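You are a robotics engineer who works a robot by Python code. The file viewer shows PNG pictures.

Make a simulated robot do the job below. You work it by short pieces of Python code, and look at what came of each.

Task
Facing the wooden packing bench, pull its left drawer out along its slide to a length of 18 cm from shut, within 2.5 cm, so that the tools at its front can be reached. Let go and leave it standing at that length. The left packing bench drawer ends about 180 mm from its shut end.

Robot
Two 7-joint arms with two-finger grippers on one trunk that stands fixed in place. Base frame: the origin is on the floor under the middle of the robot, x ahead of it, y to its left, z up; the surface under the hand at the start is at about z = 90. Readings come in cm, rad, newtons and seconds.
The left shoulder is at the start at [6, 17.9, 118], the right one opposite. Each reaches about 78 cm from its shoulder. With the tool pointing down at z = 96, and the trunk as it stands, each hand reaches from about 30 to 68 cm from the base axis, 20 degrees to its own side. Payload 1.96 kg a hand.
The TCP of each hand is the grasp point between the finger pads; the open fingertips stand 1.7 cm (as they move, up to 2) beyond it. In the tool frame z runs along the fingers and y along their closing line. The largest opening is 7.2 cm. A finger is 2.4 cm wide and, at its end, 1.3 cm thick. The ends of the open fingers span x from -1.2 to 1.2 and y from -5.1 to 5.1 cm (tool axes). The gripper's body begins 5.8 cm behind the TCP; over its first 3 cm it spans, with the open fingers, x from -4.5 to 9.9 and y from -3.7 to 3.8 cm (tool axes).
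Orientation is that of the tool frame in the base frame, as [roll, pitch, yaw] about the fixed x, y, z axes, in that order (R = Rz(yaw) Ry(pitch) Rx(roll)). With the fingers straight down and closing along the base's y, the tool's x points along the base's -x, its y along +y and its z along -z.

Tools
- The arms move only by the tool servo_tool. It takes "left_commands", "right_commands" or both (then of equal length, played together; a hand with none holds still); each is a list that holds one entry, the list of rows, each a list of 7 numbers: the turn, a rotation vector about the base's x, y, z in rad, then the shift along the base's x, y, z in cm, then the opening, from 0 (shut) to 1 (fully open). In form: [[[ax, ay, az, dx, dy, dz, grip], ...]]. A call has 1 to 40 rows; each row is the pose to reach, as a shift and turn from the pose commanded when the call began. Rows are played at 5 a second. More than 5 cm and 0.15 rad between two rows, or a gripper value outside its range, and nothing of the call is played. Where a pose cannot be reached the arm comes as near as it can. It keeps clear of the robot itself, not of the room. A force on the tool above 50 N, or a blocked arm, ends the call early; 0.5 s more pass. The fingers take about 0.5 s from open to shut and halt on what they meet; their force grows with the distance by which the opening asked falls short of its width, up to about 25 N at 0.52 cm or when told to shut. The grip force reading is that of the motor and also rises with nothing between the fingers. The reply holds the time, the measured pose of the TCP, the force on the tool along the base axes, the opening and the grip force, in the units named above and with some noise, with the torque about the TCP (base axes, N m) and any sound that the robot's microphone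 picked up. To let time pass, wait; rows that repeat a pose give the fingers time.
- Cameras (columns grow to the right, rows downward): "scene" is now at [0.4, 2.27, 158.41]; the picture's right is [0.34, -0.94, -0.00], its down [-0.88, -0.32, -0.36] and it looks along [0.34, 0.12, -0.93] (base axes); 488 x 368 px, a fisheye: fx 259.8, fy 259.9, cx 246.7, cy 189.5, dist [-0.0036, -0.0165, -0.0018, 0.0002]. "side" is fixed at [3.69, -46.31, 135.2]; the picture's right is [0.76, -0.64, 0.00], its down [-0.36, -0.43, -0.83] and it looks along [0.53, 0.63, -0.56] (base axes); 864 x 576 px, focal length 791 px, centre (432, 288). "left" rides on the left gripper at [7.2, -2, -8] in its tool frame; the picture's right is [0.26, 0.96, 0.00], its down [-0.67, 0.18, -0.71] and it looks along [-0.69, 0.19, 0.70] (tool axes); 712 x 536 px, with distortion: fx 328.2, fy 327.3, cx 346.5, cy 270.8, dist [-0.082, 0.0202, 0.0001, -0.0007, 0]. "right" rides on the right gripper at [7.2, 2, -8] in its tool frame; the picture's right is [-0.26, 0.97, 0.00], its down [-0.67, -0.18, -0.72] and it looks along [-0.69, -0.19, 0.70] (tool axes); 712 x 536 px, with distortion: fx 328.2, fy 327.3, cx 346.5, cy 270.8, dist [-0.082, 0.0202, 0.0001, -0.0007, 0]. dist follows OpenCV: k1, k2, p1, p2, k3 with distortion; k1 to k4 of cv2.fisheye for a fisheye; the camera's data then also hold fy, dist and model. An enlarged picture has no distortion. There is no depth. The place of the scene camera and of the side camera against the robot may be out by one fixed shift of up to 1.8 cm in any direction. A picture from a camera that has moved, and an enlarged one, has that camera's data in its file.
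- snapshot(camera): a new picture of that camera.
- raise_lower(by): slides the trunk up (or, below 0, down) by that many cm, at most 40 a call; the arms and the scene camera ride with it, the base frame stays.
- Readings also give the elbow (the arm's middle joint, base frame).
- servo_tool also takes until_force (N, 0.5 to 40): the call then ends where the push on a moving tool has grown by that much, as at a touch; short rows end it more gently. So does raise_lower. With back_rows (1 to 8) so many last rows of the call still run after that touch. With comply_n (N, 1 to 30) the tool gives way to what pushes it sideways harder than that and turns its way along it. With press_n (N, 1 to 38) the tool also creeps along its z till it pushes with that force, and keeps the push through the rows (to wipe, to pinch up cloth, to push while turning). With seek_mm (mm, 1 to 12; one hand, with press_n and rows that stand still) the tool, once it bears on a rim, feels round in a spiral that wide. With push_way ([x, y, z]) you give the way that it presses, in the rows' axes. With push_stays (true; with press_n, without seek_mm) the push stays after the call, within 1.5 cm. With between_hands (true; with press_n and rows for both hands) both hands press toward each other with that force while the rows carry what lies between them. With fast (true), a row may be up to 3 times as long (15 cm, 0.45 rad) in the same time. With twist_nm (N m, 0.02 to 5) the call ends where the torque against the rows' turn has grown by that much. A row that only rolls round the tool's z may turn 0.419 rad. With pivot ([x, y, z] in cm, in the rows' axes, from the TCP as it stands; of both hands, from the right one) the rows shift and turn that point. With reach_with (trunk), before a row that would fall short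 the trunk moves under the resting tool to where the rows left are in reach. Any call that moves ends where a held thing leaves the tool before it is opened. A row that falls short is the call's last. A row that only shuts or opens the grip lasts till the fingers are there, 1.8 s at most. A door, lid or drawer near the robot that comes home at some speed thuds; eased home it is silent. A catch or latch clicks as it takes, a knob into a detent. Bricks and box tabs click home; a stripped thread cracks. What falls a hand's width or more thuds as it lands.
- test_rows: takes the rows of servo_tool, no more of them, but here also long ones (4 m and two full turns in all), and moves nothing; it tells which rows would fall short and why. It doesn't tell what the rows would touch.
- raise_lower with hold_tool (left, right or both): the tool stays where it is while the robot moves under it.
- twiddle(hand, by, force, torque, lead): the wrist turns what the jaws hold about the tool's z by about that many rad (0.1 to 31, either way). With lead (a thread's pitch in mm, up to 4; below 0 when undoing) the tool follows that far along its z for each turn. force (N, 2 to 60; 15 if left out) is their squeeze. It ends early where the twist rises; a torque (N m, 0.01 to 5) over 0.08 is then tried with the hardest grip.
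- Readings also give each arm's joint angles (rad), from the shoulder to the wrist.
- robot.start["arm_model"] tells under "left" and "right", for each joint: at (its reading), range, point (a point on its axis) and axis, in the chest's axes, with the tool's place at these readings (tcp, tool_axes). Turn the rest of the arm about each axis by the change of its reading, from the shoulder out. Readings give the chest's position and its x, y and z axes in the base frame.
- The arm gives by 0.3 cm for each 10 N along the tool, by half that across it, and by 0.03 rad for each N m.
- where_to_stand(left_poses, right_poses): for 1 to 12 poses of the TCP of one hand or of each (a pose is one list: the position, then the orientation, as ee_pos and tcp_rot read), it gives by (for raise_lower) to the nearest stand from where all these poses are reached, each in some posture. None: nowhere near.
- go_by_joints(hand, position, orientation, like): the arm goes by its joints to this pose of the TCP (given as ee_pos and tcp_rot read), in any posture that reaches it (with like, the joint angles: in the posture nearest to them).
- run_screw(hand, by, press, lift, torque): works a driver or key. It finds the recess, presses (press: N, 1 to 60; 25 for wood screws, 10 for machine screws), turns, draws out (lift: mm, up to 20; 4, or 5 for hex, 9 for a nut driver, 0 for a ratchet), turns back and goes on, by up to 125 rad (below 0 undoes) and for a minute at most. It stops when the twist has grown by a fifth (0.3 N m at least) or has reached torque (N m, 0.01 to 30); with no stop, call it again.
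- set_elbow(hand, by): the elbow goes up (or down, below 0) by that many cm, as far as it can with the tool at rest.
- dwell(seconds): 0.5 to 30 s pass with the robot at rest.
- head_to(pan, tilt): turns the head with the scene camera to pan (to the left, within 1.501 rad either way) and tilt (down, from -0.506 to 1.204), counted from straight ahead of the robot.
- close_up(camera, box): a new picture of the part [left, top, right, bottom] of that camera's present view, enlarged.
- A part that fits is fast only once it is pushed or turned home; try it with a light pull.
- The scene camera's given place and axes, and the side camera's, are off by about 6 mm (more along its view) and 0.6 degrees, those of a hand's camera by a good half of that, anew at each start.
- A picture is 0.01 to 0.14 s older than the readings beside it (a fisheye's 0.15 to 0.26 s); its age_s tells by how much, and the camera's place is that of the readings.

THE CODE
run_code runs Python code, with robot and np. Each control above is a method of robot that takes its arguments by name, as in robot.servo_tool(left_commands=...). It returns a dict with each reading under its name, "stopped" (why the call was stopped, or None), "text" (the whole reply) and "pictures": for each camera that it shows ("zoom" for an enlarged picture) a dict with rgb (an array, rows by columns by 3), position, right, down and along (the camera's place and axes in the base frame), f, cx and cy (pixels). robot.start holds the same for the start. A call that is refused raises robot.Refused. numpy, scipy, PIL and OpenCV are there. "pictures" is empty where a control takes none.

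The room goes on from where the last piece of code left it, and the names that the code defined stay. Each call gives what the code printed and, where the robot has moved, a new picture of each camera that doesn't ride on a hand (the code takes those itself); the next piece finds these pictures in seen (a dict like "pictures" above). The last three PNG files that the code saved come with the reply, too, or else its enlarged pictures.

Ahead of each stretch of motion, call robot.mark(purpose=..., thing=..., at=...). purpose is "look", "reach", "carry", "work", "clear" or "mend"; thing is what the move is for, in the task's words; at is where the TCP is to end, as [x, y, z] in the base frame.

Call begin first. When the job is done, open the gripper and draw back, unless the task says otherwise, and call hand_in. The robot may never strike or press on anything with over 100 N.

Request:
begin()

```text
The code runs in /workdir/runs/start0.
clock: 0.0
left_ee_pos: [41.54, 24.5, 98.46]
left_tcp_rot: [3.141, 0.0, 3.141]
left_ft_force: [-0.2, -1.0, 0.9]
left_wrist_torque: [-0.03, -0.01, -0.02]
left_grip_width: 7.21
left_finger_force: 0.1
left_joint angles: [0.194, 0.449, 0.009, 2.072, -0.005, 0.621, -0.182]
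left_elbow: [20.25, 20.76, 140.85]
right_ee_pos: [51.38, -12.83, 103.43]
right_tcp_rot: [-3.141, -0.004, 3.141]
right_ft_force: [-0.2, 0.5, 0.3]
right_wrist_torque: [0.01, 0.0, 0.0]
right_grip_width: 7.19
right_finger_force: 0.1
right_joint angles: [-0.091, 0.6, 0.024, 1.609, -0.016, 0.932, 0.12]
right_elbow: [24.18, -16.22, 138.5]
trunk travel left (down, up): [-72.5, 26.5]
chest position: [0.3, 0.02, 117.92]
chest axes: [[1.0, 0.0, -0.0021], [0.0, 1.0, -0.0003], [0.0021, 0.0003, 1.0]]
head pan, tilt: [0.351, 1.201]
at 0 s; pictures: scene, side
```

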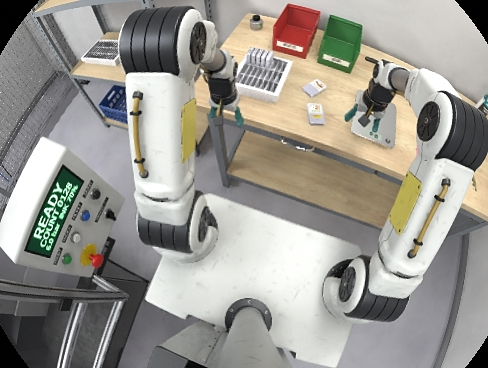

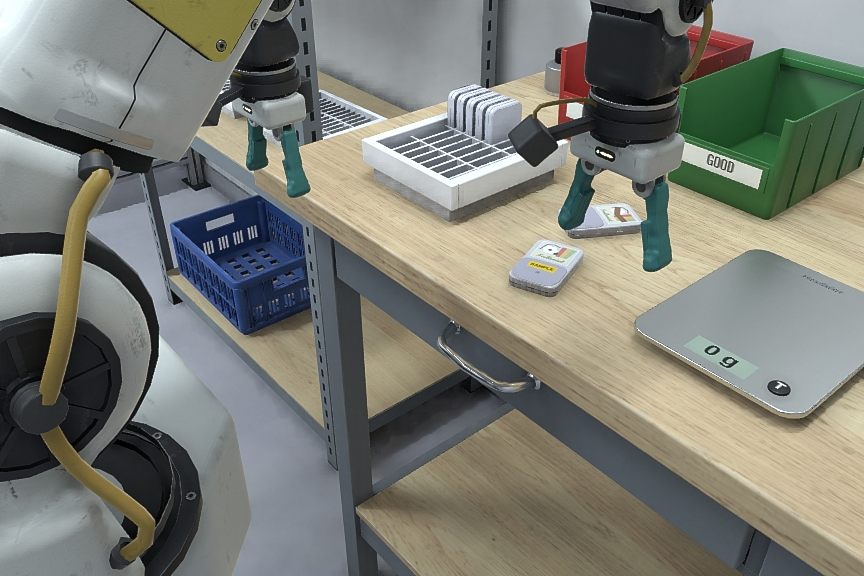

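```python
import numpy as np, cv2
from PIL import Image
print(robot.start.keys())
for k,p in robot.start['pictures'].items():
    print(k,{a:b for a,b in p.items() if a!='rgb'})
print(robot.start['arm_model'])
z1=robot.close_up(camera='side',box=[400,280,580,420])
z2=robot.close_up(camera='scene',box=[250,110,350,185])
z3=robot.close_up(camera='scene',box=[190,10,488,250])
for i,z in enumerate([z1,z2,z3]):
    p=z['pictures']['zoom']; print({a:b for a,b in p.items() if a!='rgb'}, p['rgb'].shape)
    Image.fromarray(p['rgb']).save(f'z{i}.png')
```

```text
dict_keys(['stopped', 'text', 'clock', 'left_ee_pos', 'left_tcp_rot', 'left_ft_force', 'left_wrist_torque', 'left_grip_width', 'left_finger_force', 'left_joint angles', 'left_elbow', 'right_ee_pos', 'right_tcp_rot', 'right_ft_force', 'right_wrist_torque', 'right_grip_width', 'right_finger_force', 'right_joint angles', 'right_elbow', 'trunk travel left (down, up)', 'chest position', 'chest axes', 'head pan, tilt', 'pictures', 'arm_model'])
scene {'position': array([  0.4 ,   2.27, 158.41]), 'right': array([ 3.436e-01, -9.391e-01, -4.000e-04]), 'down': array([-0.876 , -0.3204, -0.3604]), 'along': array([ 0.3383,  0.1242, -0.9328]), 'f': 259.8, 'cx': 246.7, 'cy': 189.5, 'fy': 259.9, 'dist': array([-0.0036, -0.0165, -0.0018,  0.0002]), 'model': 'fisheye', 'age_s': 0.192}
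right {'position': array([ 43.96, -10.89, 111.61]), 'right': array([ 2.624e-01,  9.650e-01, -8.000e-04]), 'down': array([ 0.6746, -0.1829,  0.7151]), 'along': array([ 0.6899, -0.1882, -0.699 ]), 'f': 328.2, 'cx': 346.5, 'cy': 270.8, 'fy': 327.3, 'dist': array([-0.082 ,  0.0202,  0.0001, -0.0007,  0.    ]), 'model': 'radial', 'age_s': 0.032}
left {'position': array([ 34.27,  22.6 , 106.5 ]), 'right': array([-2.624e-01,  9.649e-01, -8.000e-04]), 'down': array([0.6758, 0.1844, 0.7138]), 'along': array([ 0.6888,  0.1867, -0.7005]), 'f': 328.2, 'cx': 346.5, 'cy': 270.8, 'fy': 327.3, 'dist': array([-0.082 ,  0.0202,  0.0001, -0.0007,  0.    ]), 'model': 'radial', 'age_s': 0.036}
side {'position': array([  3.69, -46.31, 135.2 ]), 'right': array([ 0.7649, -0.6441,  0.    ]), 'down': array([-0.3617, -0.4296, -0.8274]), 'along': array([ 0.5329,  0.6329, -0.5616]), 'f': 791.3, 'cx': 432.0, 'cy': 288.0, 'age_s': 0.051}
{'left': {'at': [0.19338, 0.44838, 0.00838, 2.07118, -0.00541, 0.62081, -0.18134], 'range': [[-2.25147, 2.25147], [-0.31416, 2.70526], [-2.56563, 2.56563], [0.03491, 2.56563], [-2.86234, 2.86234], [-2.00713, 0.95993], [-3.00197, 3.00197]], 'point': [[5.77, 17.82, -9.94], [5.75, 17.82, 0.06], [9.18, 18.49, 7.36], [20.25, 20.63, 22.92], [28.77, 22.2, 16.81], [41.01, 24.44, -0.47], [41.03, 24.44, -7.47]], 'axis': [[-0.0021, -0.0003, 1.0], [-0.1922, 0.9814, -0.0001], [-0.4235, -0.083, -0.9021], [-0.1848, 0.9828, -0.0037], [-0.575, -0.105, 0.8114], [-0.1804, 0.9836, -0.0005], [-0.0035, -0.0001, 1.0]], 'slides': [False, False, False, False, False, False, False], 'tcp': [41.07, 24.44, -19.27], 'tool_axes': [[-1.0, -0.0001, -0.0035], [-0.0001, 1.0, 0.0001], [0.0035, 0.0001, -1.0]]}, 'right': {'at': [-0.09058, 0.60022, 0.02374, 1.60867, -0.01658, 0.93183, 0.12008], 'range': [[-2.25147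, 2.25147], [-0.31416, 2.70526], [-2.56563, 2.56563], [0.03491, 2.56563], [-2.86234, 2.86234], [-2.00713, 0.95993], [-3.00197, 3.00197]], 'point': [[5.77, -17.89, -9.95], [5.75, -17.89, 0.05], [10.29, -17.48, 6.74], [23.73, -16.18, 20.41], [33.77, -15.03, 17.24], [50.78, -12.98, 4.6], [50.8, -12.97, -2.4]], 'axis': [[0.0021, 0.0003, -1.0], [-0.0904, 0.9959, 0.0001], [0.5608, 0.0508, 0.8264], [-0.1099, 0.9938, 0.0135], [0.7988, 0.0965, -0.5938], [-0.1197, 0.9928, 0.0002], [0.0032, 0.0006, -1.0]], 'slides': [False, False, False, False, False, False, False], 'tcp': [50.84, -12.96, -14.2], 'tool_axes': [[-1.0, 0.0001, -0.0032], [0.0001, 1.0, 0.0006], [0.0032, 0.0006, -1.0]]}}
{'position': array([  3.69, -46.31, 135.2 ]), 'right': array([ 0.7649, -0.6441,  0.    ]), 'down': array([-0.3617, -0.4296, -0.8274]), 'along': array([ 0.5329,  0.6329, -0.5616]), 'f': 3255.5, 'cx': 193.4, 'cy': 32.9, 'age_s': 0.051} (576, 864, 3)
{'position': array([  0.4 ,   2.27, 158.41]), 'right': array([ 3.436e-01, -9.391e-01, -4.000e-04]), 'down': array([-0.876 , -0.3204, -0.3604]), 'along': array([ 0.3383,  0.1242, -0.9328]), 'f': 1154.3, 'cx': -15.0, 'cy': 447.1, 'age_s': 0.192} (488, 488, 3)
{'position': array([  0.4 ,   2.27, 158.41]), 'right': array([ 3.436e-01, -9.391e-01, -4.000e-04]), 'down': array([-0.876 , -0.3204, -0.3604]), 'along': array([ 0.3383,  0.1242, -0.9328]), 'f': 194.9, 'cx': 69.9, 'cy': 417.7, 'age_s': 0.192} (488, 488, 3)
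at 0 s; pictures: z0.png, z1.png, z2.png
```

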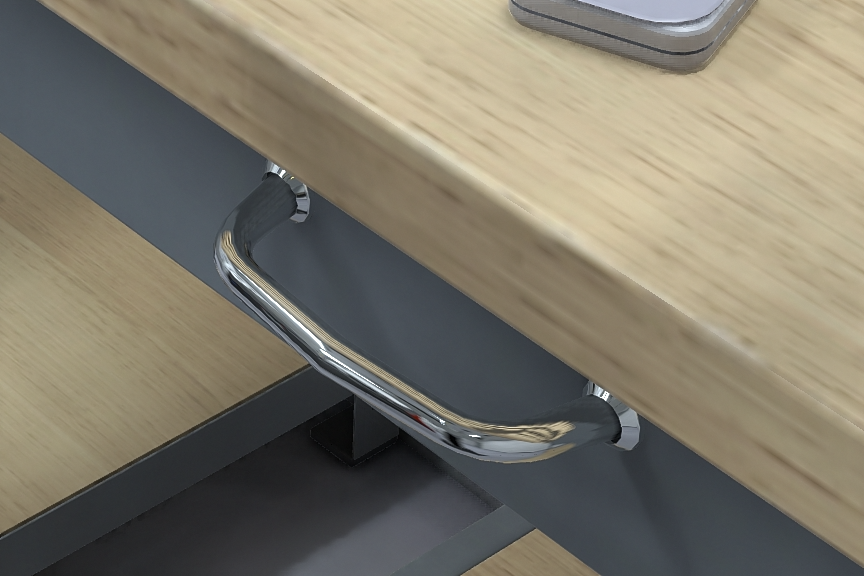

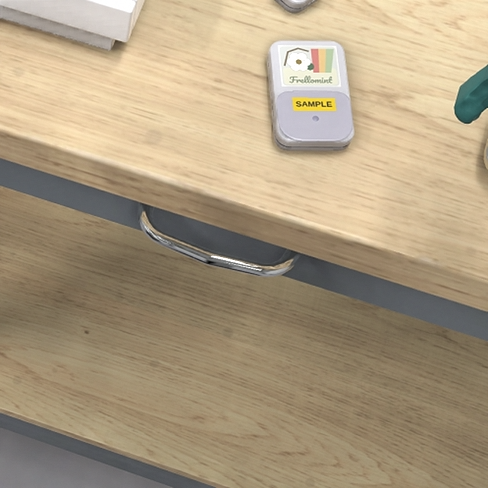

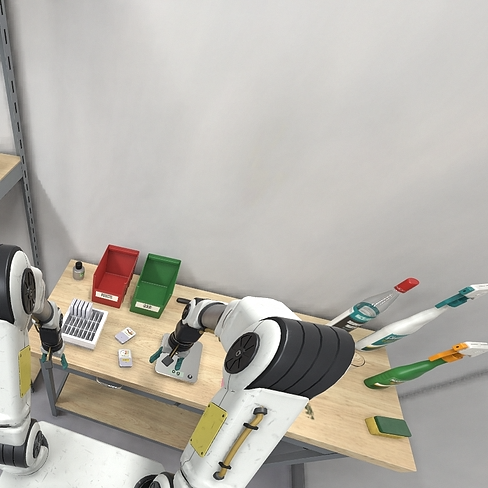

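```python
sl=robot.snapshot(camera='left')['pictures']['left']
sr=robot.snapshot(camera='right')['pictures']['right']
Image.fromarray(sl['rgb']).save('l.png');Image.fromarray(sr['rgb']).save('r.png')
def ray(p,u,v):
    fy=p.get('fy',p['f'])
    K=np.array([[p['f'],0,p['cx']],[0,fy,p['cy']],[0,0,1.]])
    pt=np.array([[[u,v]]],float)
    if p.get('model')=='fisheye':
        x,y=cv2.fisheye.undistortPoints(pt,K,np.array(p['dist'],float))[0,0]
    elif 'dist' in p:
        x,y=cv2.undistortPoints(pt,K,np.array(p['dist'],float))[0,0]
    else:
        x,y=(u-p['cx'])/p['f'],(v-p['cy'])/fy
    d=np.array(p['right'])*x+np.array(p['down'])*y+np.array(p['along'])
    return np.array(p['position'],float),d/np.linalg.norm(d)
def tri(*rs):
    A=np.zeros((3,3));b=np.zeros(3)
    for o,d in rs:
        M=np.eye(3)-np.outer(d,d);A+=M;b+=M@o
    x=np.linalg.solve(A,b)
    return x,[round(float(np.linalg.norm(np.cross(x-o,d))),2) for o,d in rs]
def onz(r,z):
    o,d=r;return o+d*(z-o[2])/d[2]
def proj(p,X):
    X=np.atleast_2d(np.array(X,float))-p['position']
    c=np.stack([X@p['right'],X@p['down'],X@p['along']],1)
    fy=p.get('fy',p['f'])
    K=np.array([[p['f'],0,p['cx']],[0,fy,p['cy']],[0,0,1.]])
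    if p.get('model')=='fisheye':
        return cv2.fisheye.projectPoints(c[None],np.zeros(3),np.zeros(3),K,np.array(p['dist'],float))[0][0]
    return cv2.projectPoints(c,np.zeros(3),np.zeros(3),K,np.array(p.get('dist',np.zeros(5)),float))[0][:,0]
A=z1['pictures']['zoom'];B=z2['pictures']['zoom']
print('mid',tri(ray(A,322,358),ray(B,209,259)))
print('left corner',tri(ray(A,233,258),ray(B,152,232)))
print('right corner',tri(ray(A,470,442),ray(B,273,271)))
S=robot.start['pictures']['side']
for uv in [(150,0),(432,150),(864,415)]:
    print('side edge',onz(ray(A,*uv),90))
for uv in [(0,128),(244,206),(488,280)]:
    print('scene edge',onz(ray(B,*uv),90))
z4=robot.close_up(camera='side',box=[240,140,864,576])
Image.fromarray(z4['pictures']['zoom']['rgb']).save('z4.png')
```

```text
mid (array([48.92073111,  1.80764646, 80.39155138]), [0.31, 0.31])
left corner (array([49.91516539,  6.64292646, 80.23616345]), [0.23, 0.23])
right corner (array([49.5613428 , -3.09627774, 80.42683626]), [0.32, 0.32])
side edge [46.6938761   6.45466598 90.        ]
side edge [47.71205986 -2.72436734 90.        ]
side edge [ 48.15552325 -15.44533577  90.        ]
scene edge [48.42726586 18.73827661 90.        ]
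scene edge [48.13055654  0.70723088 90.        ]
scene edge [ 48.15333764 -16.26481398  90.        ]
at 0 s; pictures: l.png, r.png, z4.png
```

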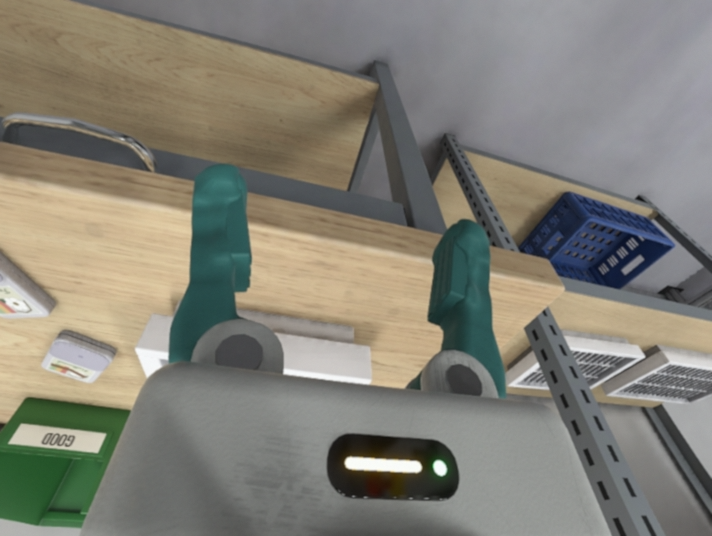

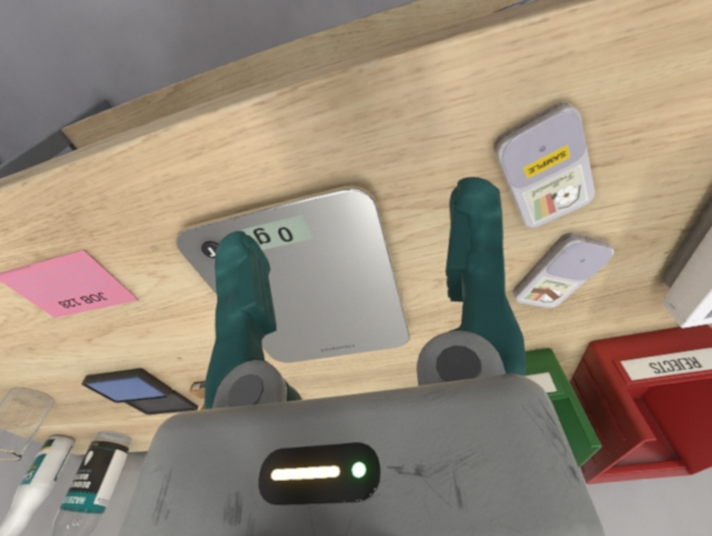

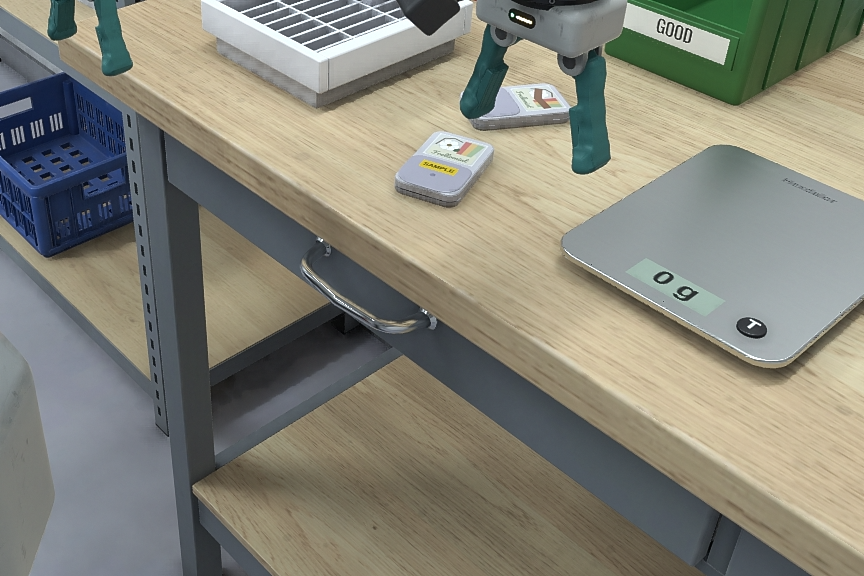

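```python
z5=robot.close_up(camera='left',box=[0,80,180,215]);C=z5['pictures']['zoom']
print({a:b for a,b in C.items() if a!='rgb'}, C['rgb'].shape)
Image.fromarray(C['rgb']).save('z5.png')
z6=robot.close_up(camera='left',box=[0,0,712,400]);D=z6['pictures']['zoom']
print({a:b for a,b in D.items() if a!='rgb'}, D['rgb'].shape)
Image.fromarray(D['rgb']).save('z6.png')
z7=robot.close_up(camera='scene',box=[130,90,400,340]);E=z7['pictures']['zoom']
print({a:b for a,b in E.items() if a!='rgb'}, E['rgb'].shape)
Image.fromarray(E['rgb']).resize((976,976)).save('z7.png')
```

```text
{'position': array([ 34.27,  22.6 , 106.5 ]), 'right': array([-2.624e-01,  9.649e-01, -8.000e-04]), 'down': array([0.6758, 0.1844, 0.7138]), 'along': array([ 0.6888,  0.1867, -0.7005]), 'f': 1135.0, 'cx': 1300.6, 'cy': 727.8, 'age_s': 0.036} (539, 712, 3)
{'position': array([ 34.27,  22.6 , 106.5 ]), 'right': array([-2.624e-01,  9.649e-01, -8.000e-04]), 'down': array([0.6758, 0.1844, 0.7138]), 'along': array([ 0.6888,  0.1867, -0.7005]), 'f': 301.0, 'cx': 345.6, 'cy': 278.8, 'age_s': 0.036} (539, 712, 3)
{'position': array([  0.4 ,   2.27, 158.41]), 'right': array([ 3.436e-01, -9.391e-01, -4.000e-04]), 'down': array([-0.876 , -0.3204, -0.3604]), 'along': array([ 0.3383,  0.1242, -0.9328]), 'f': 362.2, 'cx': 201.7, 'cy': 187.8, 'age_s': 0.192} (488, 488, 3)
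at 0 s; pictures: z5.png, z6.png, z7.png
```

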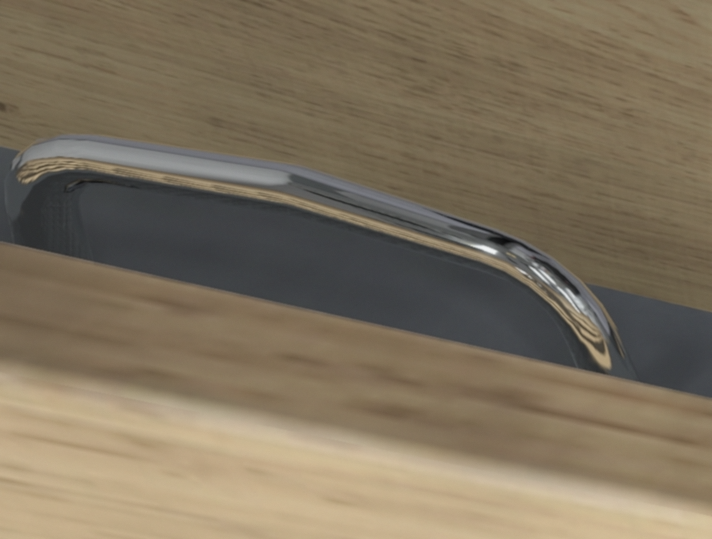

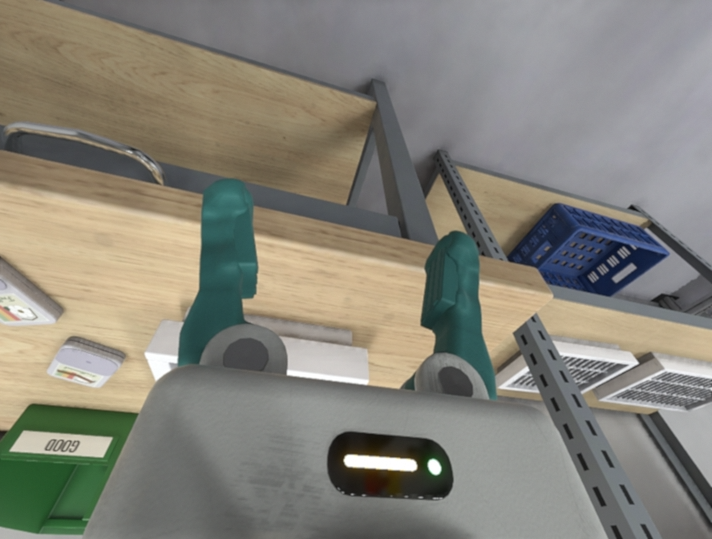

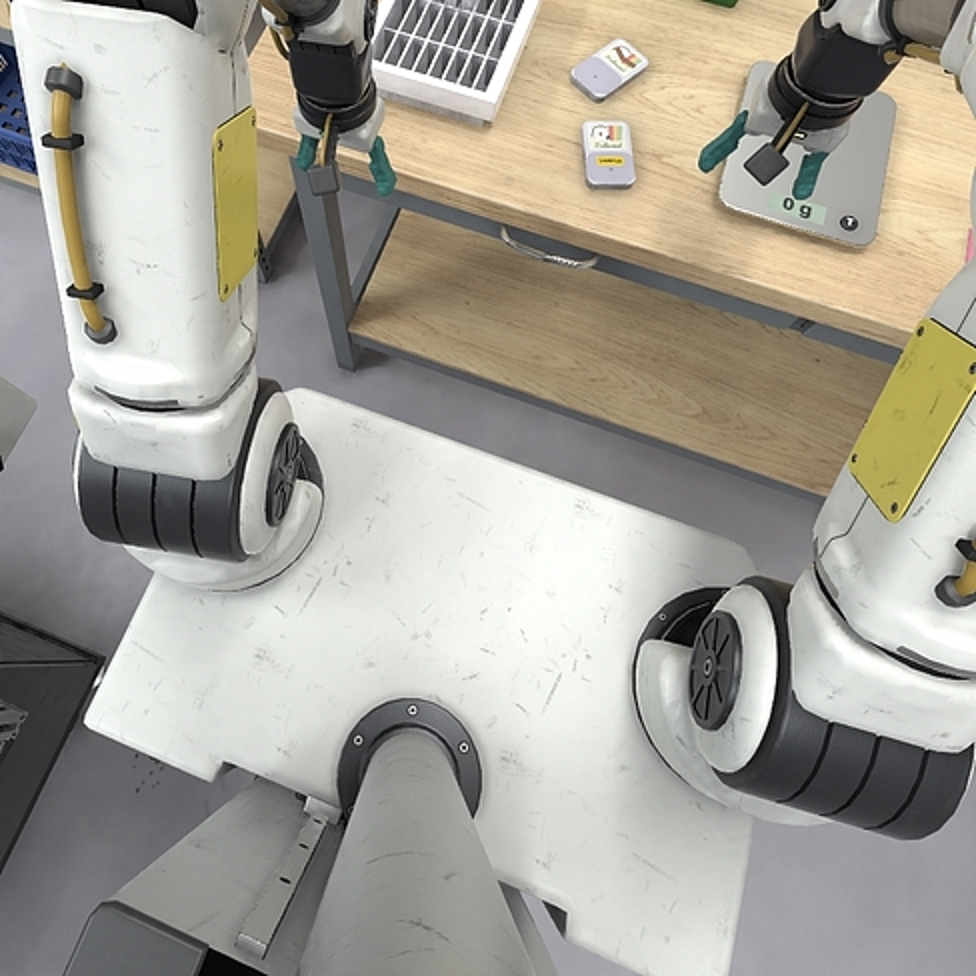

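```python
rA,rB,rC=ray(A,322,358),ray(B,209,259),ray(C,288,185)
print(tri(rA,rB,rC),tri(rA,rC),tri(rB,rC))
print('top edge (left cam)')
for uv in [(0,372),(356,437),(712,505)]: print(onz(ray(C,*uv),90))
for uv in [(0,183),(300,237),(420,261),(550,288)]: print(onz(ray(D,*uv),90))
def onx(r,x):
    o,d=r;return o+d*(x-o[0])/d[0]
print('bottom edge')
for uv in [(0,241),(356,319),(712,397)]: print(onx(ray(C,*uv),48))
for uv in [(45,0),(432,276),(864,570)]: print(onx(ray(A,*uv),48))
print('feet',onz(ray(A,290,192),80.4),onz(ray(A,615,415),80.4))
print('drawer bottom')
for uv in [(0,135),(600,576)]: print(onx(ray(A,*uv),53))
for uv in [(0,147),(712,310)]: print(onx(ray(C,*uv),53))
print(onx(ray(D,397,217),53))
print('plate'); 
for uv in [(305,388),(745,548)]: print(onz(ray(E,uv[0]/2,uv[1]/2),104))
```

```text
(array([49.76438494,  2.34872422, 79.3138761 ]), [0.48, 0.63, 0.37]) (array([49.71031037,  2.77826529, 79.27372833]), [0.21, 0.21]) (array([50.71562244,  1.73669485, 78.03111595]), [0.04, 0.04])
top edge (left cam)
[48.16618469  5.14499842 90.        ]
[47.99075689 10.19618072 90.        ]
[47.8638587  15.72891721 90.        ]
[48.06786444  5.15466725 90.        ]
[47.36887569 22.90780738 90.        ]
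[47.24011354 31.80149559 90.        ]
[47.17574391 43.18948272 90.        ]
bottom edge
[48.          3.01334787 86.76301719]
[48.          8.4774682  86.70619623]
[48.         14.56571157 86.64288506]
[48.         12.56556436 86.33696505]
[48.         -2.65744225 86.04592342]
[ 48.         -16.15039982  86.16115212]
feet [52.65388463  7.6486323  80.4       ] [52.73241996 -4.79155886 80.4       ]
drawer bottom
[53.         21.80524411 74.34914225]
[53.         -4.57812752 74.47252662]
[53.         -6.88720541 75.51405525]
[53.         10.19488225 75.19711677]
[53.         34.22601226 75.09332091]
plate
[ 16.43076303  16.54187387 104.        ]
[ 15.9871208  -18.82065393 104.        ]
at 0 s; pictures: none, as the robot has not moved
```

```python
from scipy.spatial.transform import Rotation as Rot, Slerp
def Rtool(pitch,yaw,s):
    p=np.radians(pitch);w=np.radians(yaw)
    z=np.array([np.cos(p)*np.cos(w),np.cos(p)*np.sin(w),-np.sin(p)])
    y=np.cross(z,[0,s,0]);y/=np.linalg.norm(y)   # closing line square to the bar
    x=np.cross(y,z)
    return Rot.from_matrix(np.stack([x,y,z],1))
H=np.array([49.7,2.3,79.4])
st=robot.start
def mk(hand,poses,P0=None,R0=None):
    P0=np.array(st[hand+'_ee_pos']) if P0 is None else P0
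    R0=Rot.from_euler('xyz',st[hand+'_tcp_rot']) if R0 is None else R0
    return [[*map(float,(R*R0.inv()).as_rotvec()),*map(float,np.array(P)-P0),float(g)] for P,R,g in poses]
first=True
for hand,sg in (('left',-1),):
  for s in (1,-1):
    for pitch in (10,20,30):
      for yaw in (0,20,40):
        R=Rtool(pitch,sg*yaw,s);z=R.as_matrix()[:,2]
        poses=[(H-9*z,R,.6),(H,R,.6),(H-[6,0,0],R,.6),(H-[12,0,0],R,.6),(H-[18,0,0],R,.6),(H-[18,0,0]-5*z,R,.6)]
        r=robot.test_rows(**{hand+'_commands':[mk(hand,poses)]})
        if first: print(r.keys());first=False
        print(hand,s,pitch,yaw,r['text'][:500])
```

```text
dict_keys(['stopped', 'text', 'left hand would fall short', 'pictures'])
left 1 10 0 left hand would fall short: row 5, 6 (row 5: the arm would meet the robot's body; short by 1.9 cm and 0.0 rad; no clear posture reaches the last pose from here; it does with the tool turned by [-0.052, 0.0, -0.262] rad about the base axes; with reach_with the robot looks for a place from which the rows are in reach)
left 1 10 20 left hand would fall short: row 6 (row 6: the arm would meet the robot's body; short by 3.1 cm and 0.0 rad; another posture of the arm reaches the last pose; with reach_with the robot looks for a place from which the rows are in reach)
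left 1 10 40 every row is in reach
left 1 20 0 left hand would fall short: row 5, 6 (row 5: the arm would meet the robot's body; short by 2.0 cm and 0.0 rad; the last pose is in reach with the trunk moved by 5.0 cm; with reach_with the robot looks for a place from which the rows are in reach)
left 1 20 20 every row is in reach
left 1 20 40 every row is in reach
left 1 30 0 left hand would fall short: row 5 (row 5: the arm would meet the robot's body; short by 1.0 cm and 0.0 rad; another posture of the arm reaches the last pose; with reach_with the robot looks for a place from which the rows are in reach)
left 1 30 20 left hand would fall short: row 6 (row 6: the arm would meet the robot's body; short by 1.0 cm and 0.0 rad; another posture of the arm reaches the last pose; with reach_with the robot looks for a place from which the rows are in reach)
left 1 30 40 every row is in reach
left -1 10 0 left hand would fall short: row 5, 6 (row 5: the arm would meet the robot's body; short by 2.2 cm and 0.0 rad; no clear posture reaches the last pose from here; it does with the tool turned by [-0.035, 0.192, -0.175] rad about the base axes; with reach_with the robot looks for a place from which the rows are in reach)
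left -1 10 20 every row is in reach
left -1 10 40 every row is in reach
left -1 20 0 every row is in reach
left -1 20 20 every row is in reach
left -1 20 40 every row is in reach
left -1 30 0 every row is in reach
left -1 30 20 every row is in reach
left -1 30 40 every row is in reach
at 0 s; pictures: scene, side
```

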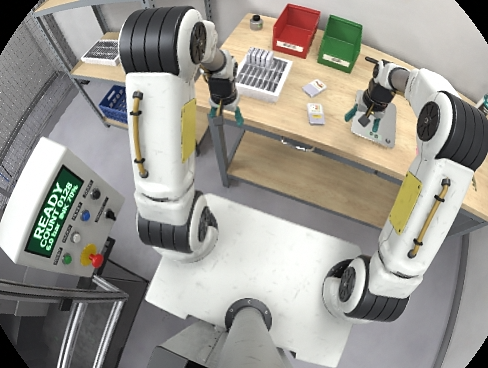

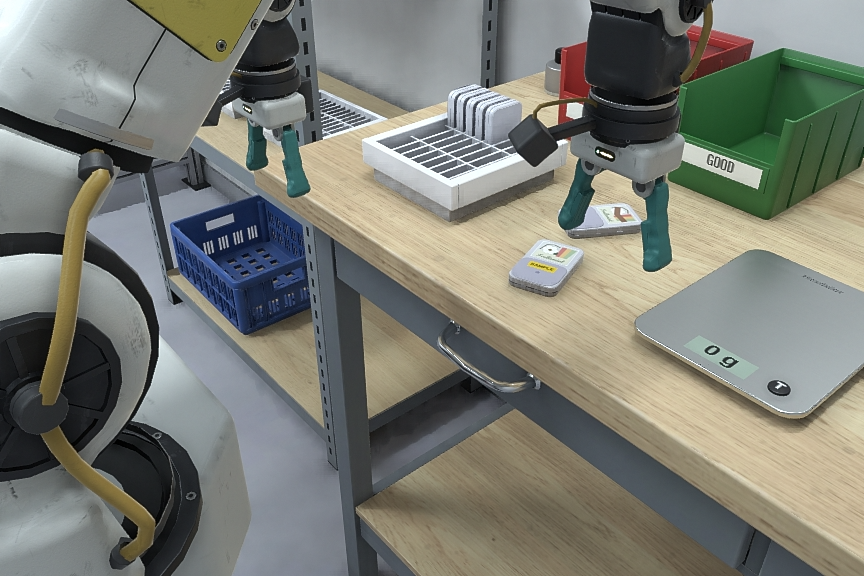

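```python
from scipy.optimize import least_squares
am=st['arm_model']['left'];CP=np.array(st['chest position']);CA=np.array(st['chest axes']).T
def fk(q):
    R=np.eye(3);t=np.zeros(3);pts=[]
    for i in range(7):
        p=np.array(am['point'][i]);a=np.array(am['axis'][i]);a=a/np.linalg.norm(a)
        pts.append(CP+CA@(R@p+t))
        Ri=Rot.from_rotvec(a*(q[i]-am['at'][i])).as_matrix()
        t=t+R@(p-Ri@p);R=R@Ri
    return CP+CA@(R@np.array(am['tcp'])+t),CA@R@np.array(am['tool_axes']).T,pts
lo,hi=np.array(am['range']).T
def ik(P,R,q0):
    def f(q):
        p,M,_=fk(q)
        return np.r_[p-P,30*Rot.from_matrix(M@R.as_matrix().T).as_rotvec(),0.5*(q-q0)]
    return least_squares(f,np.clip(q0,lo+1e-3,hi-1e-3),bounds=(lo,hi)).x
RG=Rtool(18,-18,-1);zg=RG.as_matrix()[:,2]
print(RG.as_matrix().round(2),RG.as_euler('xyz'))
P0=np.array(st['left_ee_pos']);R0=Rot.from_euler('xyz',st['left_tcp_rot'])
PRE=H-7.5*zg
print(PRE,(RG*R0.inv()).magnitude())
N=20
sl_=Slerp([0,1],Rot.concatenate([R0,RG]))
c1=P0+np.array([-2,-6,-6]);c2=PRE-6*zg
path=[]
for i in range(1,N+1):
    u=i/N;t=0.5*u+0.5*(3*u*u-2*u**3)
    P=(1-t)**3*P0+3*t*(1-t)**2*c1+3*t*t*(1-t)*c2+t**3*PRE
    path.append((P,sl_(t),1-0.4*min(1,u*2.5)))
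gp=np.array([[x,y,2] for x in(-1.2,1.2) for y in(-5.1,5.1)]+[[x,y,z] for x in(-4.5,9.9) for y in(-4.5,4.5) for z in(-5.8,-12)])
q=np.array(st['left_joint angles'])
rest=[(H-3.5*zg,RG,.6),(H,RG,.6)]+[(H-[d,0,0],RG,.6) for d in(4,8,12,16,19)]+[(H-[19,0,0]-d*zg,RG,.6) for d in(3,6)]
for P,R,g in path+rest:
    q=ik(P,R,q);p,M,pts=fk(q)
    print(P.round(1),'maxx',(P+R.apply(gp))[:,0].max().round(1),'q',q.round(2),'elbow',pts[3].round(0),'err',np.linalg.norm(p-P).round(2))
print(robot.test_rows(left_commands=[mk('left',path+rest)])['text'])
```

```text
[[-0.28 -0.32  0.9 ]
 [-0.96 -0.   -0.29]
 [ 0.1  -0.95 -0.31]] [-1.88643258 -0.09515731 -1.85393847]
[42.91618627  4.5041947  81.71762746] 1.7794907833150448
[41.4 24.  97.9] maxx 45.9 q [ 0.22  0.46  0.03  2.08  0.04  0.58 -0.19] elbow [ 21.  21. 141.] err 0.0
[41.2 23.3 97.3] maxx 45.7 q [ 0.25  0.46  0.06  2.11  0.1   0.53 -0.21] elbow [ 21.  21. 141.] err 0.0
[40.9 22.4 96.5] maxx 45.4 q [ 0.3   0.47  0.11  2.15  0.17  0.47 -0.24] elbow [ 21.  22. 140.] err 0.0
[40.7 21.4 95.6] maxx 45.1 q [ 0.37  0.49  0.18  2.19  0.26  0.39 -0.28] elbow [ 21.  23. 140.] err 0.0
[40.4 20.2 94.5] maxx 44.7 q [ 0.47  0.52  0.28  2.23  0.35  0.3  -0.33] elbow [ 21.  24. 140.] err 0.0
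[40.1 18.9 93.4] maxx 44.2 q [ 0.61  0.58  0.43  2.27  0.43  0.19 -0.37] elbow [ 21.  27. 139.] err 0.0
[39.9 17.5 92.2] maxx 43.7 q [ 0.77  0.68  0.58  2.31  0.44  0.06 -0.39] elbow [ 21.  30. 137.] err 0.0
[39.7 16.  91. ] maxx 43.2 q [ 0.9   0.82  0.71  2.34  0.41 -0.09 -0.38] elbow [ 21.  33. 134.] err 0.0
[39.5 14.4 89.8] maxx 43.3 q [ 1.    0.99  0.79  2.36  0.33 -0.24 -0.36] elbow [ 21.  37. 131.] err 0.0
[39.4 12.9 88.5] maxx 43.4 q [ 1.07  1.16  0.82  2.37  0.23 -0.37 -0.34] elbow [ 21.  39. 127.] err 0.0
[39.5 11.4 87.4] maxx 43.6 q [ 1.13  1.34  0.83  2.37  0.12 -0.49 -0.31] elbow [ 20.  41. 122.] err 0.0
[39.6 10.  86.3] maxx 43.8 q [ 1.17  1.51  0.81  2.35 -0.01 -0.58 -0.28] elbow [ 19.  42. 117.] err 0.0
[39.8  8.8 85.3] maxx 44.1 q [ 1.21  1.66  0.79  2.32 -0.14 -0.65 -0.25] elbow [ 18.  42. 113.] err 0.0
[40.1  7.7 84.4] maxx 44.4 q [ 1.26  1.8   0.76  2.28 -0.27 -0.69 -0.21] elbow [ 16.  42. 109.] err 0.0
[40.5  6.7 83.6] maxx 44.7 q [ 1.29  1.93  0.74  2.23 -0.4  -0.72 -0.17] elbow [ 15.  41. 106.] err 0.0
[40.9  6.  83. ] maxx 45.1 q [ 1.33  2.03  0.72  2.18 -0.52 -0.73 -0.11] elbow [ 14.  40. 104.] err 0.0
[41.4  5.4 82.5] maxx 45.5 q [ 1.36  2.12  0.7   2.14 -0.63 -0.74 -0.05] elbow [ 13.  39. 102.] err 0.0
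[42.   5.  82.2] maxx 46.0 q [ 1.39  2.2   0.69  2.09 -0.72 -0.75  0.01] elbow [ 12.  37. 100.] err 0.0
[42.5  4.7 81.9] maxx 46.4 q [ 1.41  2.25  0.68  2.05 -0.8  -0.75  0.07] elbow [11. 36. 99.] err 0.0
[42.9  4.5 81.7] maxx 46.7 q [ 1.42  2.3   0.68  2.01 -0.87 -0.76  0.12] elbow [11. 36. 98.] err 0.0
[46.5  3.3 80.5] maxx 50.3 q [ 1.31  2.39  0.81  1.87 -0.83 -0.69  0.1 ] elbow [13. 33. 97.] err 0.0
[49.7  2.3 79.4] maxx 53.5 q [ 1.19  2.46  0.95  1.72 -0.82 -0.63  0.09] elbow [14. 31. 96.] err 0.0
[45.7  2.3 79.4] maxx 49.5 q [ 1.29  2.41  0.79  1.84 -0.88 -0.72  0.14] elbow [13. 33. 96.] err 0.0
[41.7  2.3 79.4] maxx 45.5 q [ 1.36  2.36  0.64  1.93 -0.95 -0.81  0.19] elbow [12. 34. 97.] err 0.0
[37.7  2.3 79.4] maxx 41.5 q [ 1.4   2.32  0.51  2.01 -1.02 -0.9   0.24] elbow [11. 35. 97.] err 0.0
[33.7  2.3 79.4] maxx 37.5 q [ 1.43  2.28  0.38  2.07 -1.09 -1.    0.27] elbow [10. 36. 98.] err 0.0
[30.7  2.3 79.4] maxx 34.5 q [ 1.44  2.26  0.28  2.11 -1.15 -1.07  0.3 ] elbow [ 9. 36. 98.] err 0.0
[28.   3.2 80.3] maxx 31.8 q [ 1.46  2.21  0.19  2.17 -1.2  -1.14  0.31] elbow [ 9. 37. 99.] err 0.0
[25.3  4.1 81.3] maxx 29.1 q [ 1.46  2.16  0.1   2.23 -1.26 -1.21  0.33] elbow [  9.  38. 100.] err 0.0
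every row is in reach
at 0 s; pictures: scene, side
```

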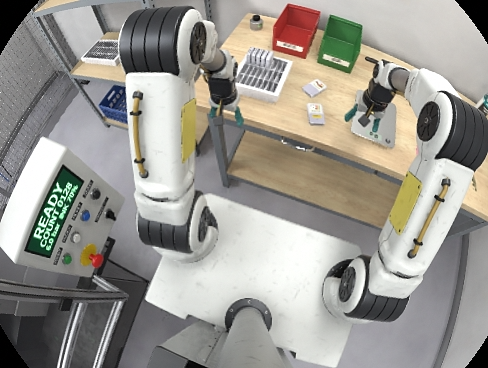

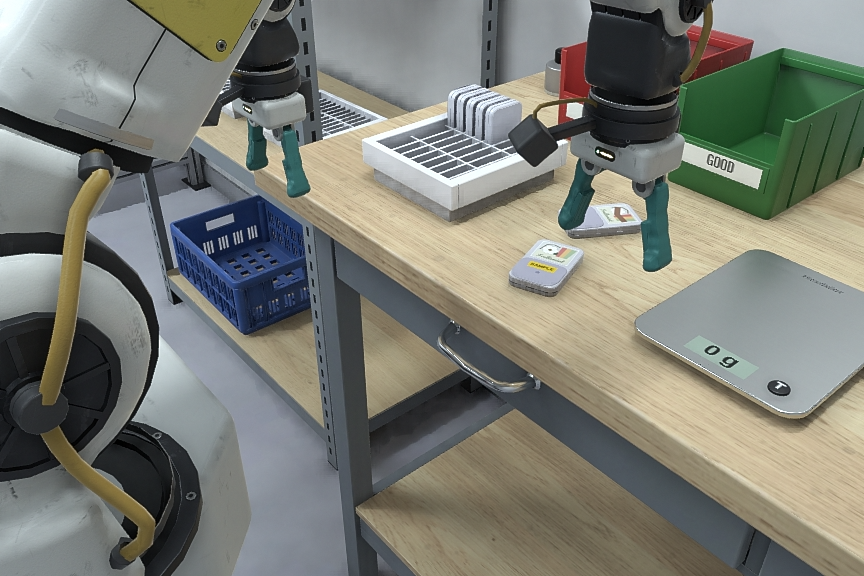

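```python
F=robot.close_up(camera='scene',box=[0,120,180,330])['pictures']['zoom']
print({a:b for a,b in F.items() if a!='rgb'}, F['rgb'].shape)
Image.fromarray(F['rgb']).resize((976,976),Image.LANCZOS).save('z8.png')
G=robot.close_up(camera='scene',box=[50,170,140,290])['pictures']['zoom']
print({a:b for a,b in G.items() if a!='rgb'}, G['rgb'].shape)
Image.fromarray(G['rgb']).resize((976,976),Image.LANCZOS).save('z9.png')
Image.fromarray(seen['scene']['rgb']).resize((1464,1104),Image.LANCZOS).save('z10.png')
```

```text
{'position': array([  0.4 ,   2.27, 158.41]), 'right': array([ 3.436e-01, -9.391e-01, -4.000e-04]), 'down': array([-0.876 , -0.3204, -0.3604]), 'along': array([ 0.3383,  0.1242, -0.9328]), 'f': 189.5, 'cx': 406.1, 'cy': 81.5, 'age_s': 0.192} (488, 488, 3)
{'position': array([  0.4 ,   2.27, 158.41]), 'right': array([ 3.436e-01, -9.391e-01, -4.000e-04]), 'down': array([-0.876 , -0.3204, -0.3604]), 'along': array([ 0.3383,  0.1242, -0.9328]), 'f': 782.1, 'cx': 819.6, 'cy': 74.1, 'age_s': 0.192} (488, 488, 3)
at 0 s; pictures: z8.png, z9.png, z10.png
```

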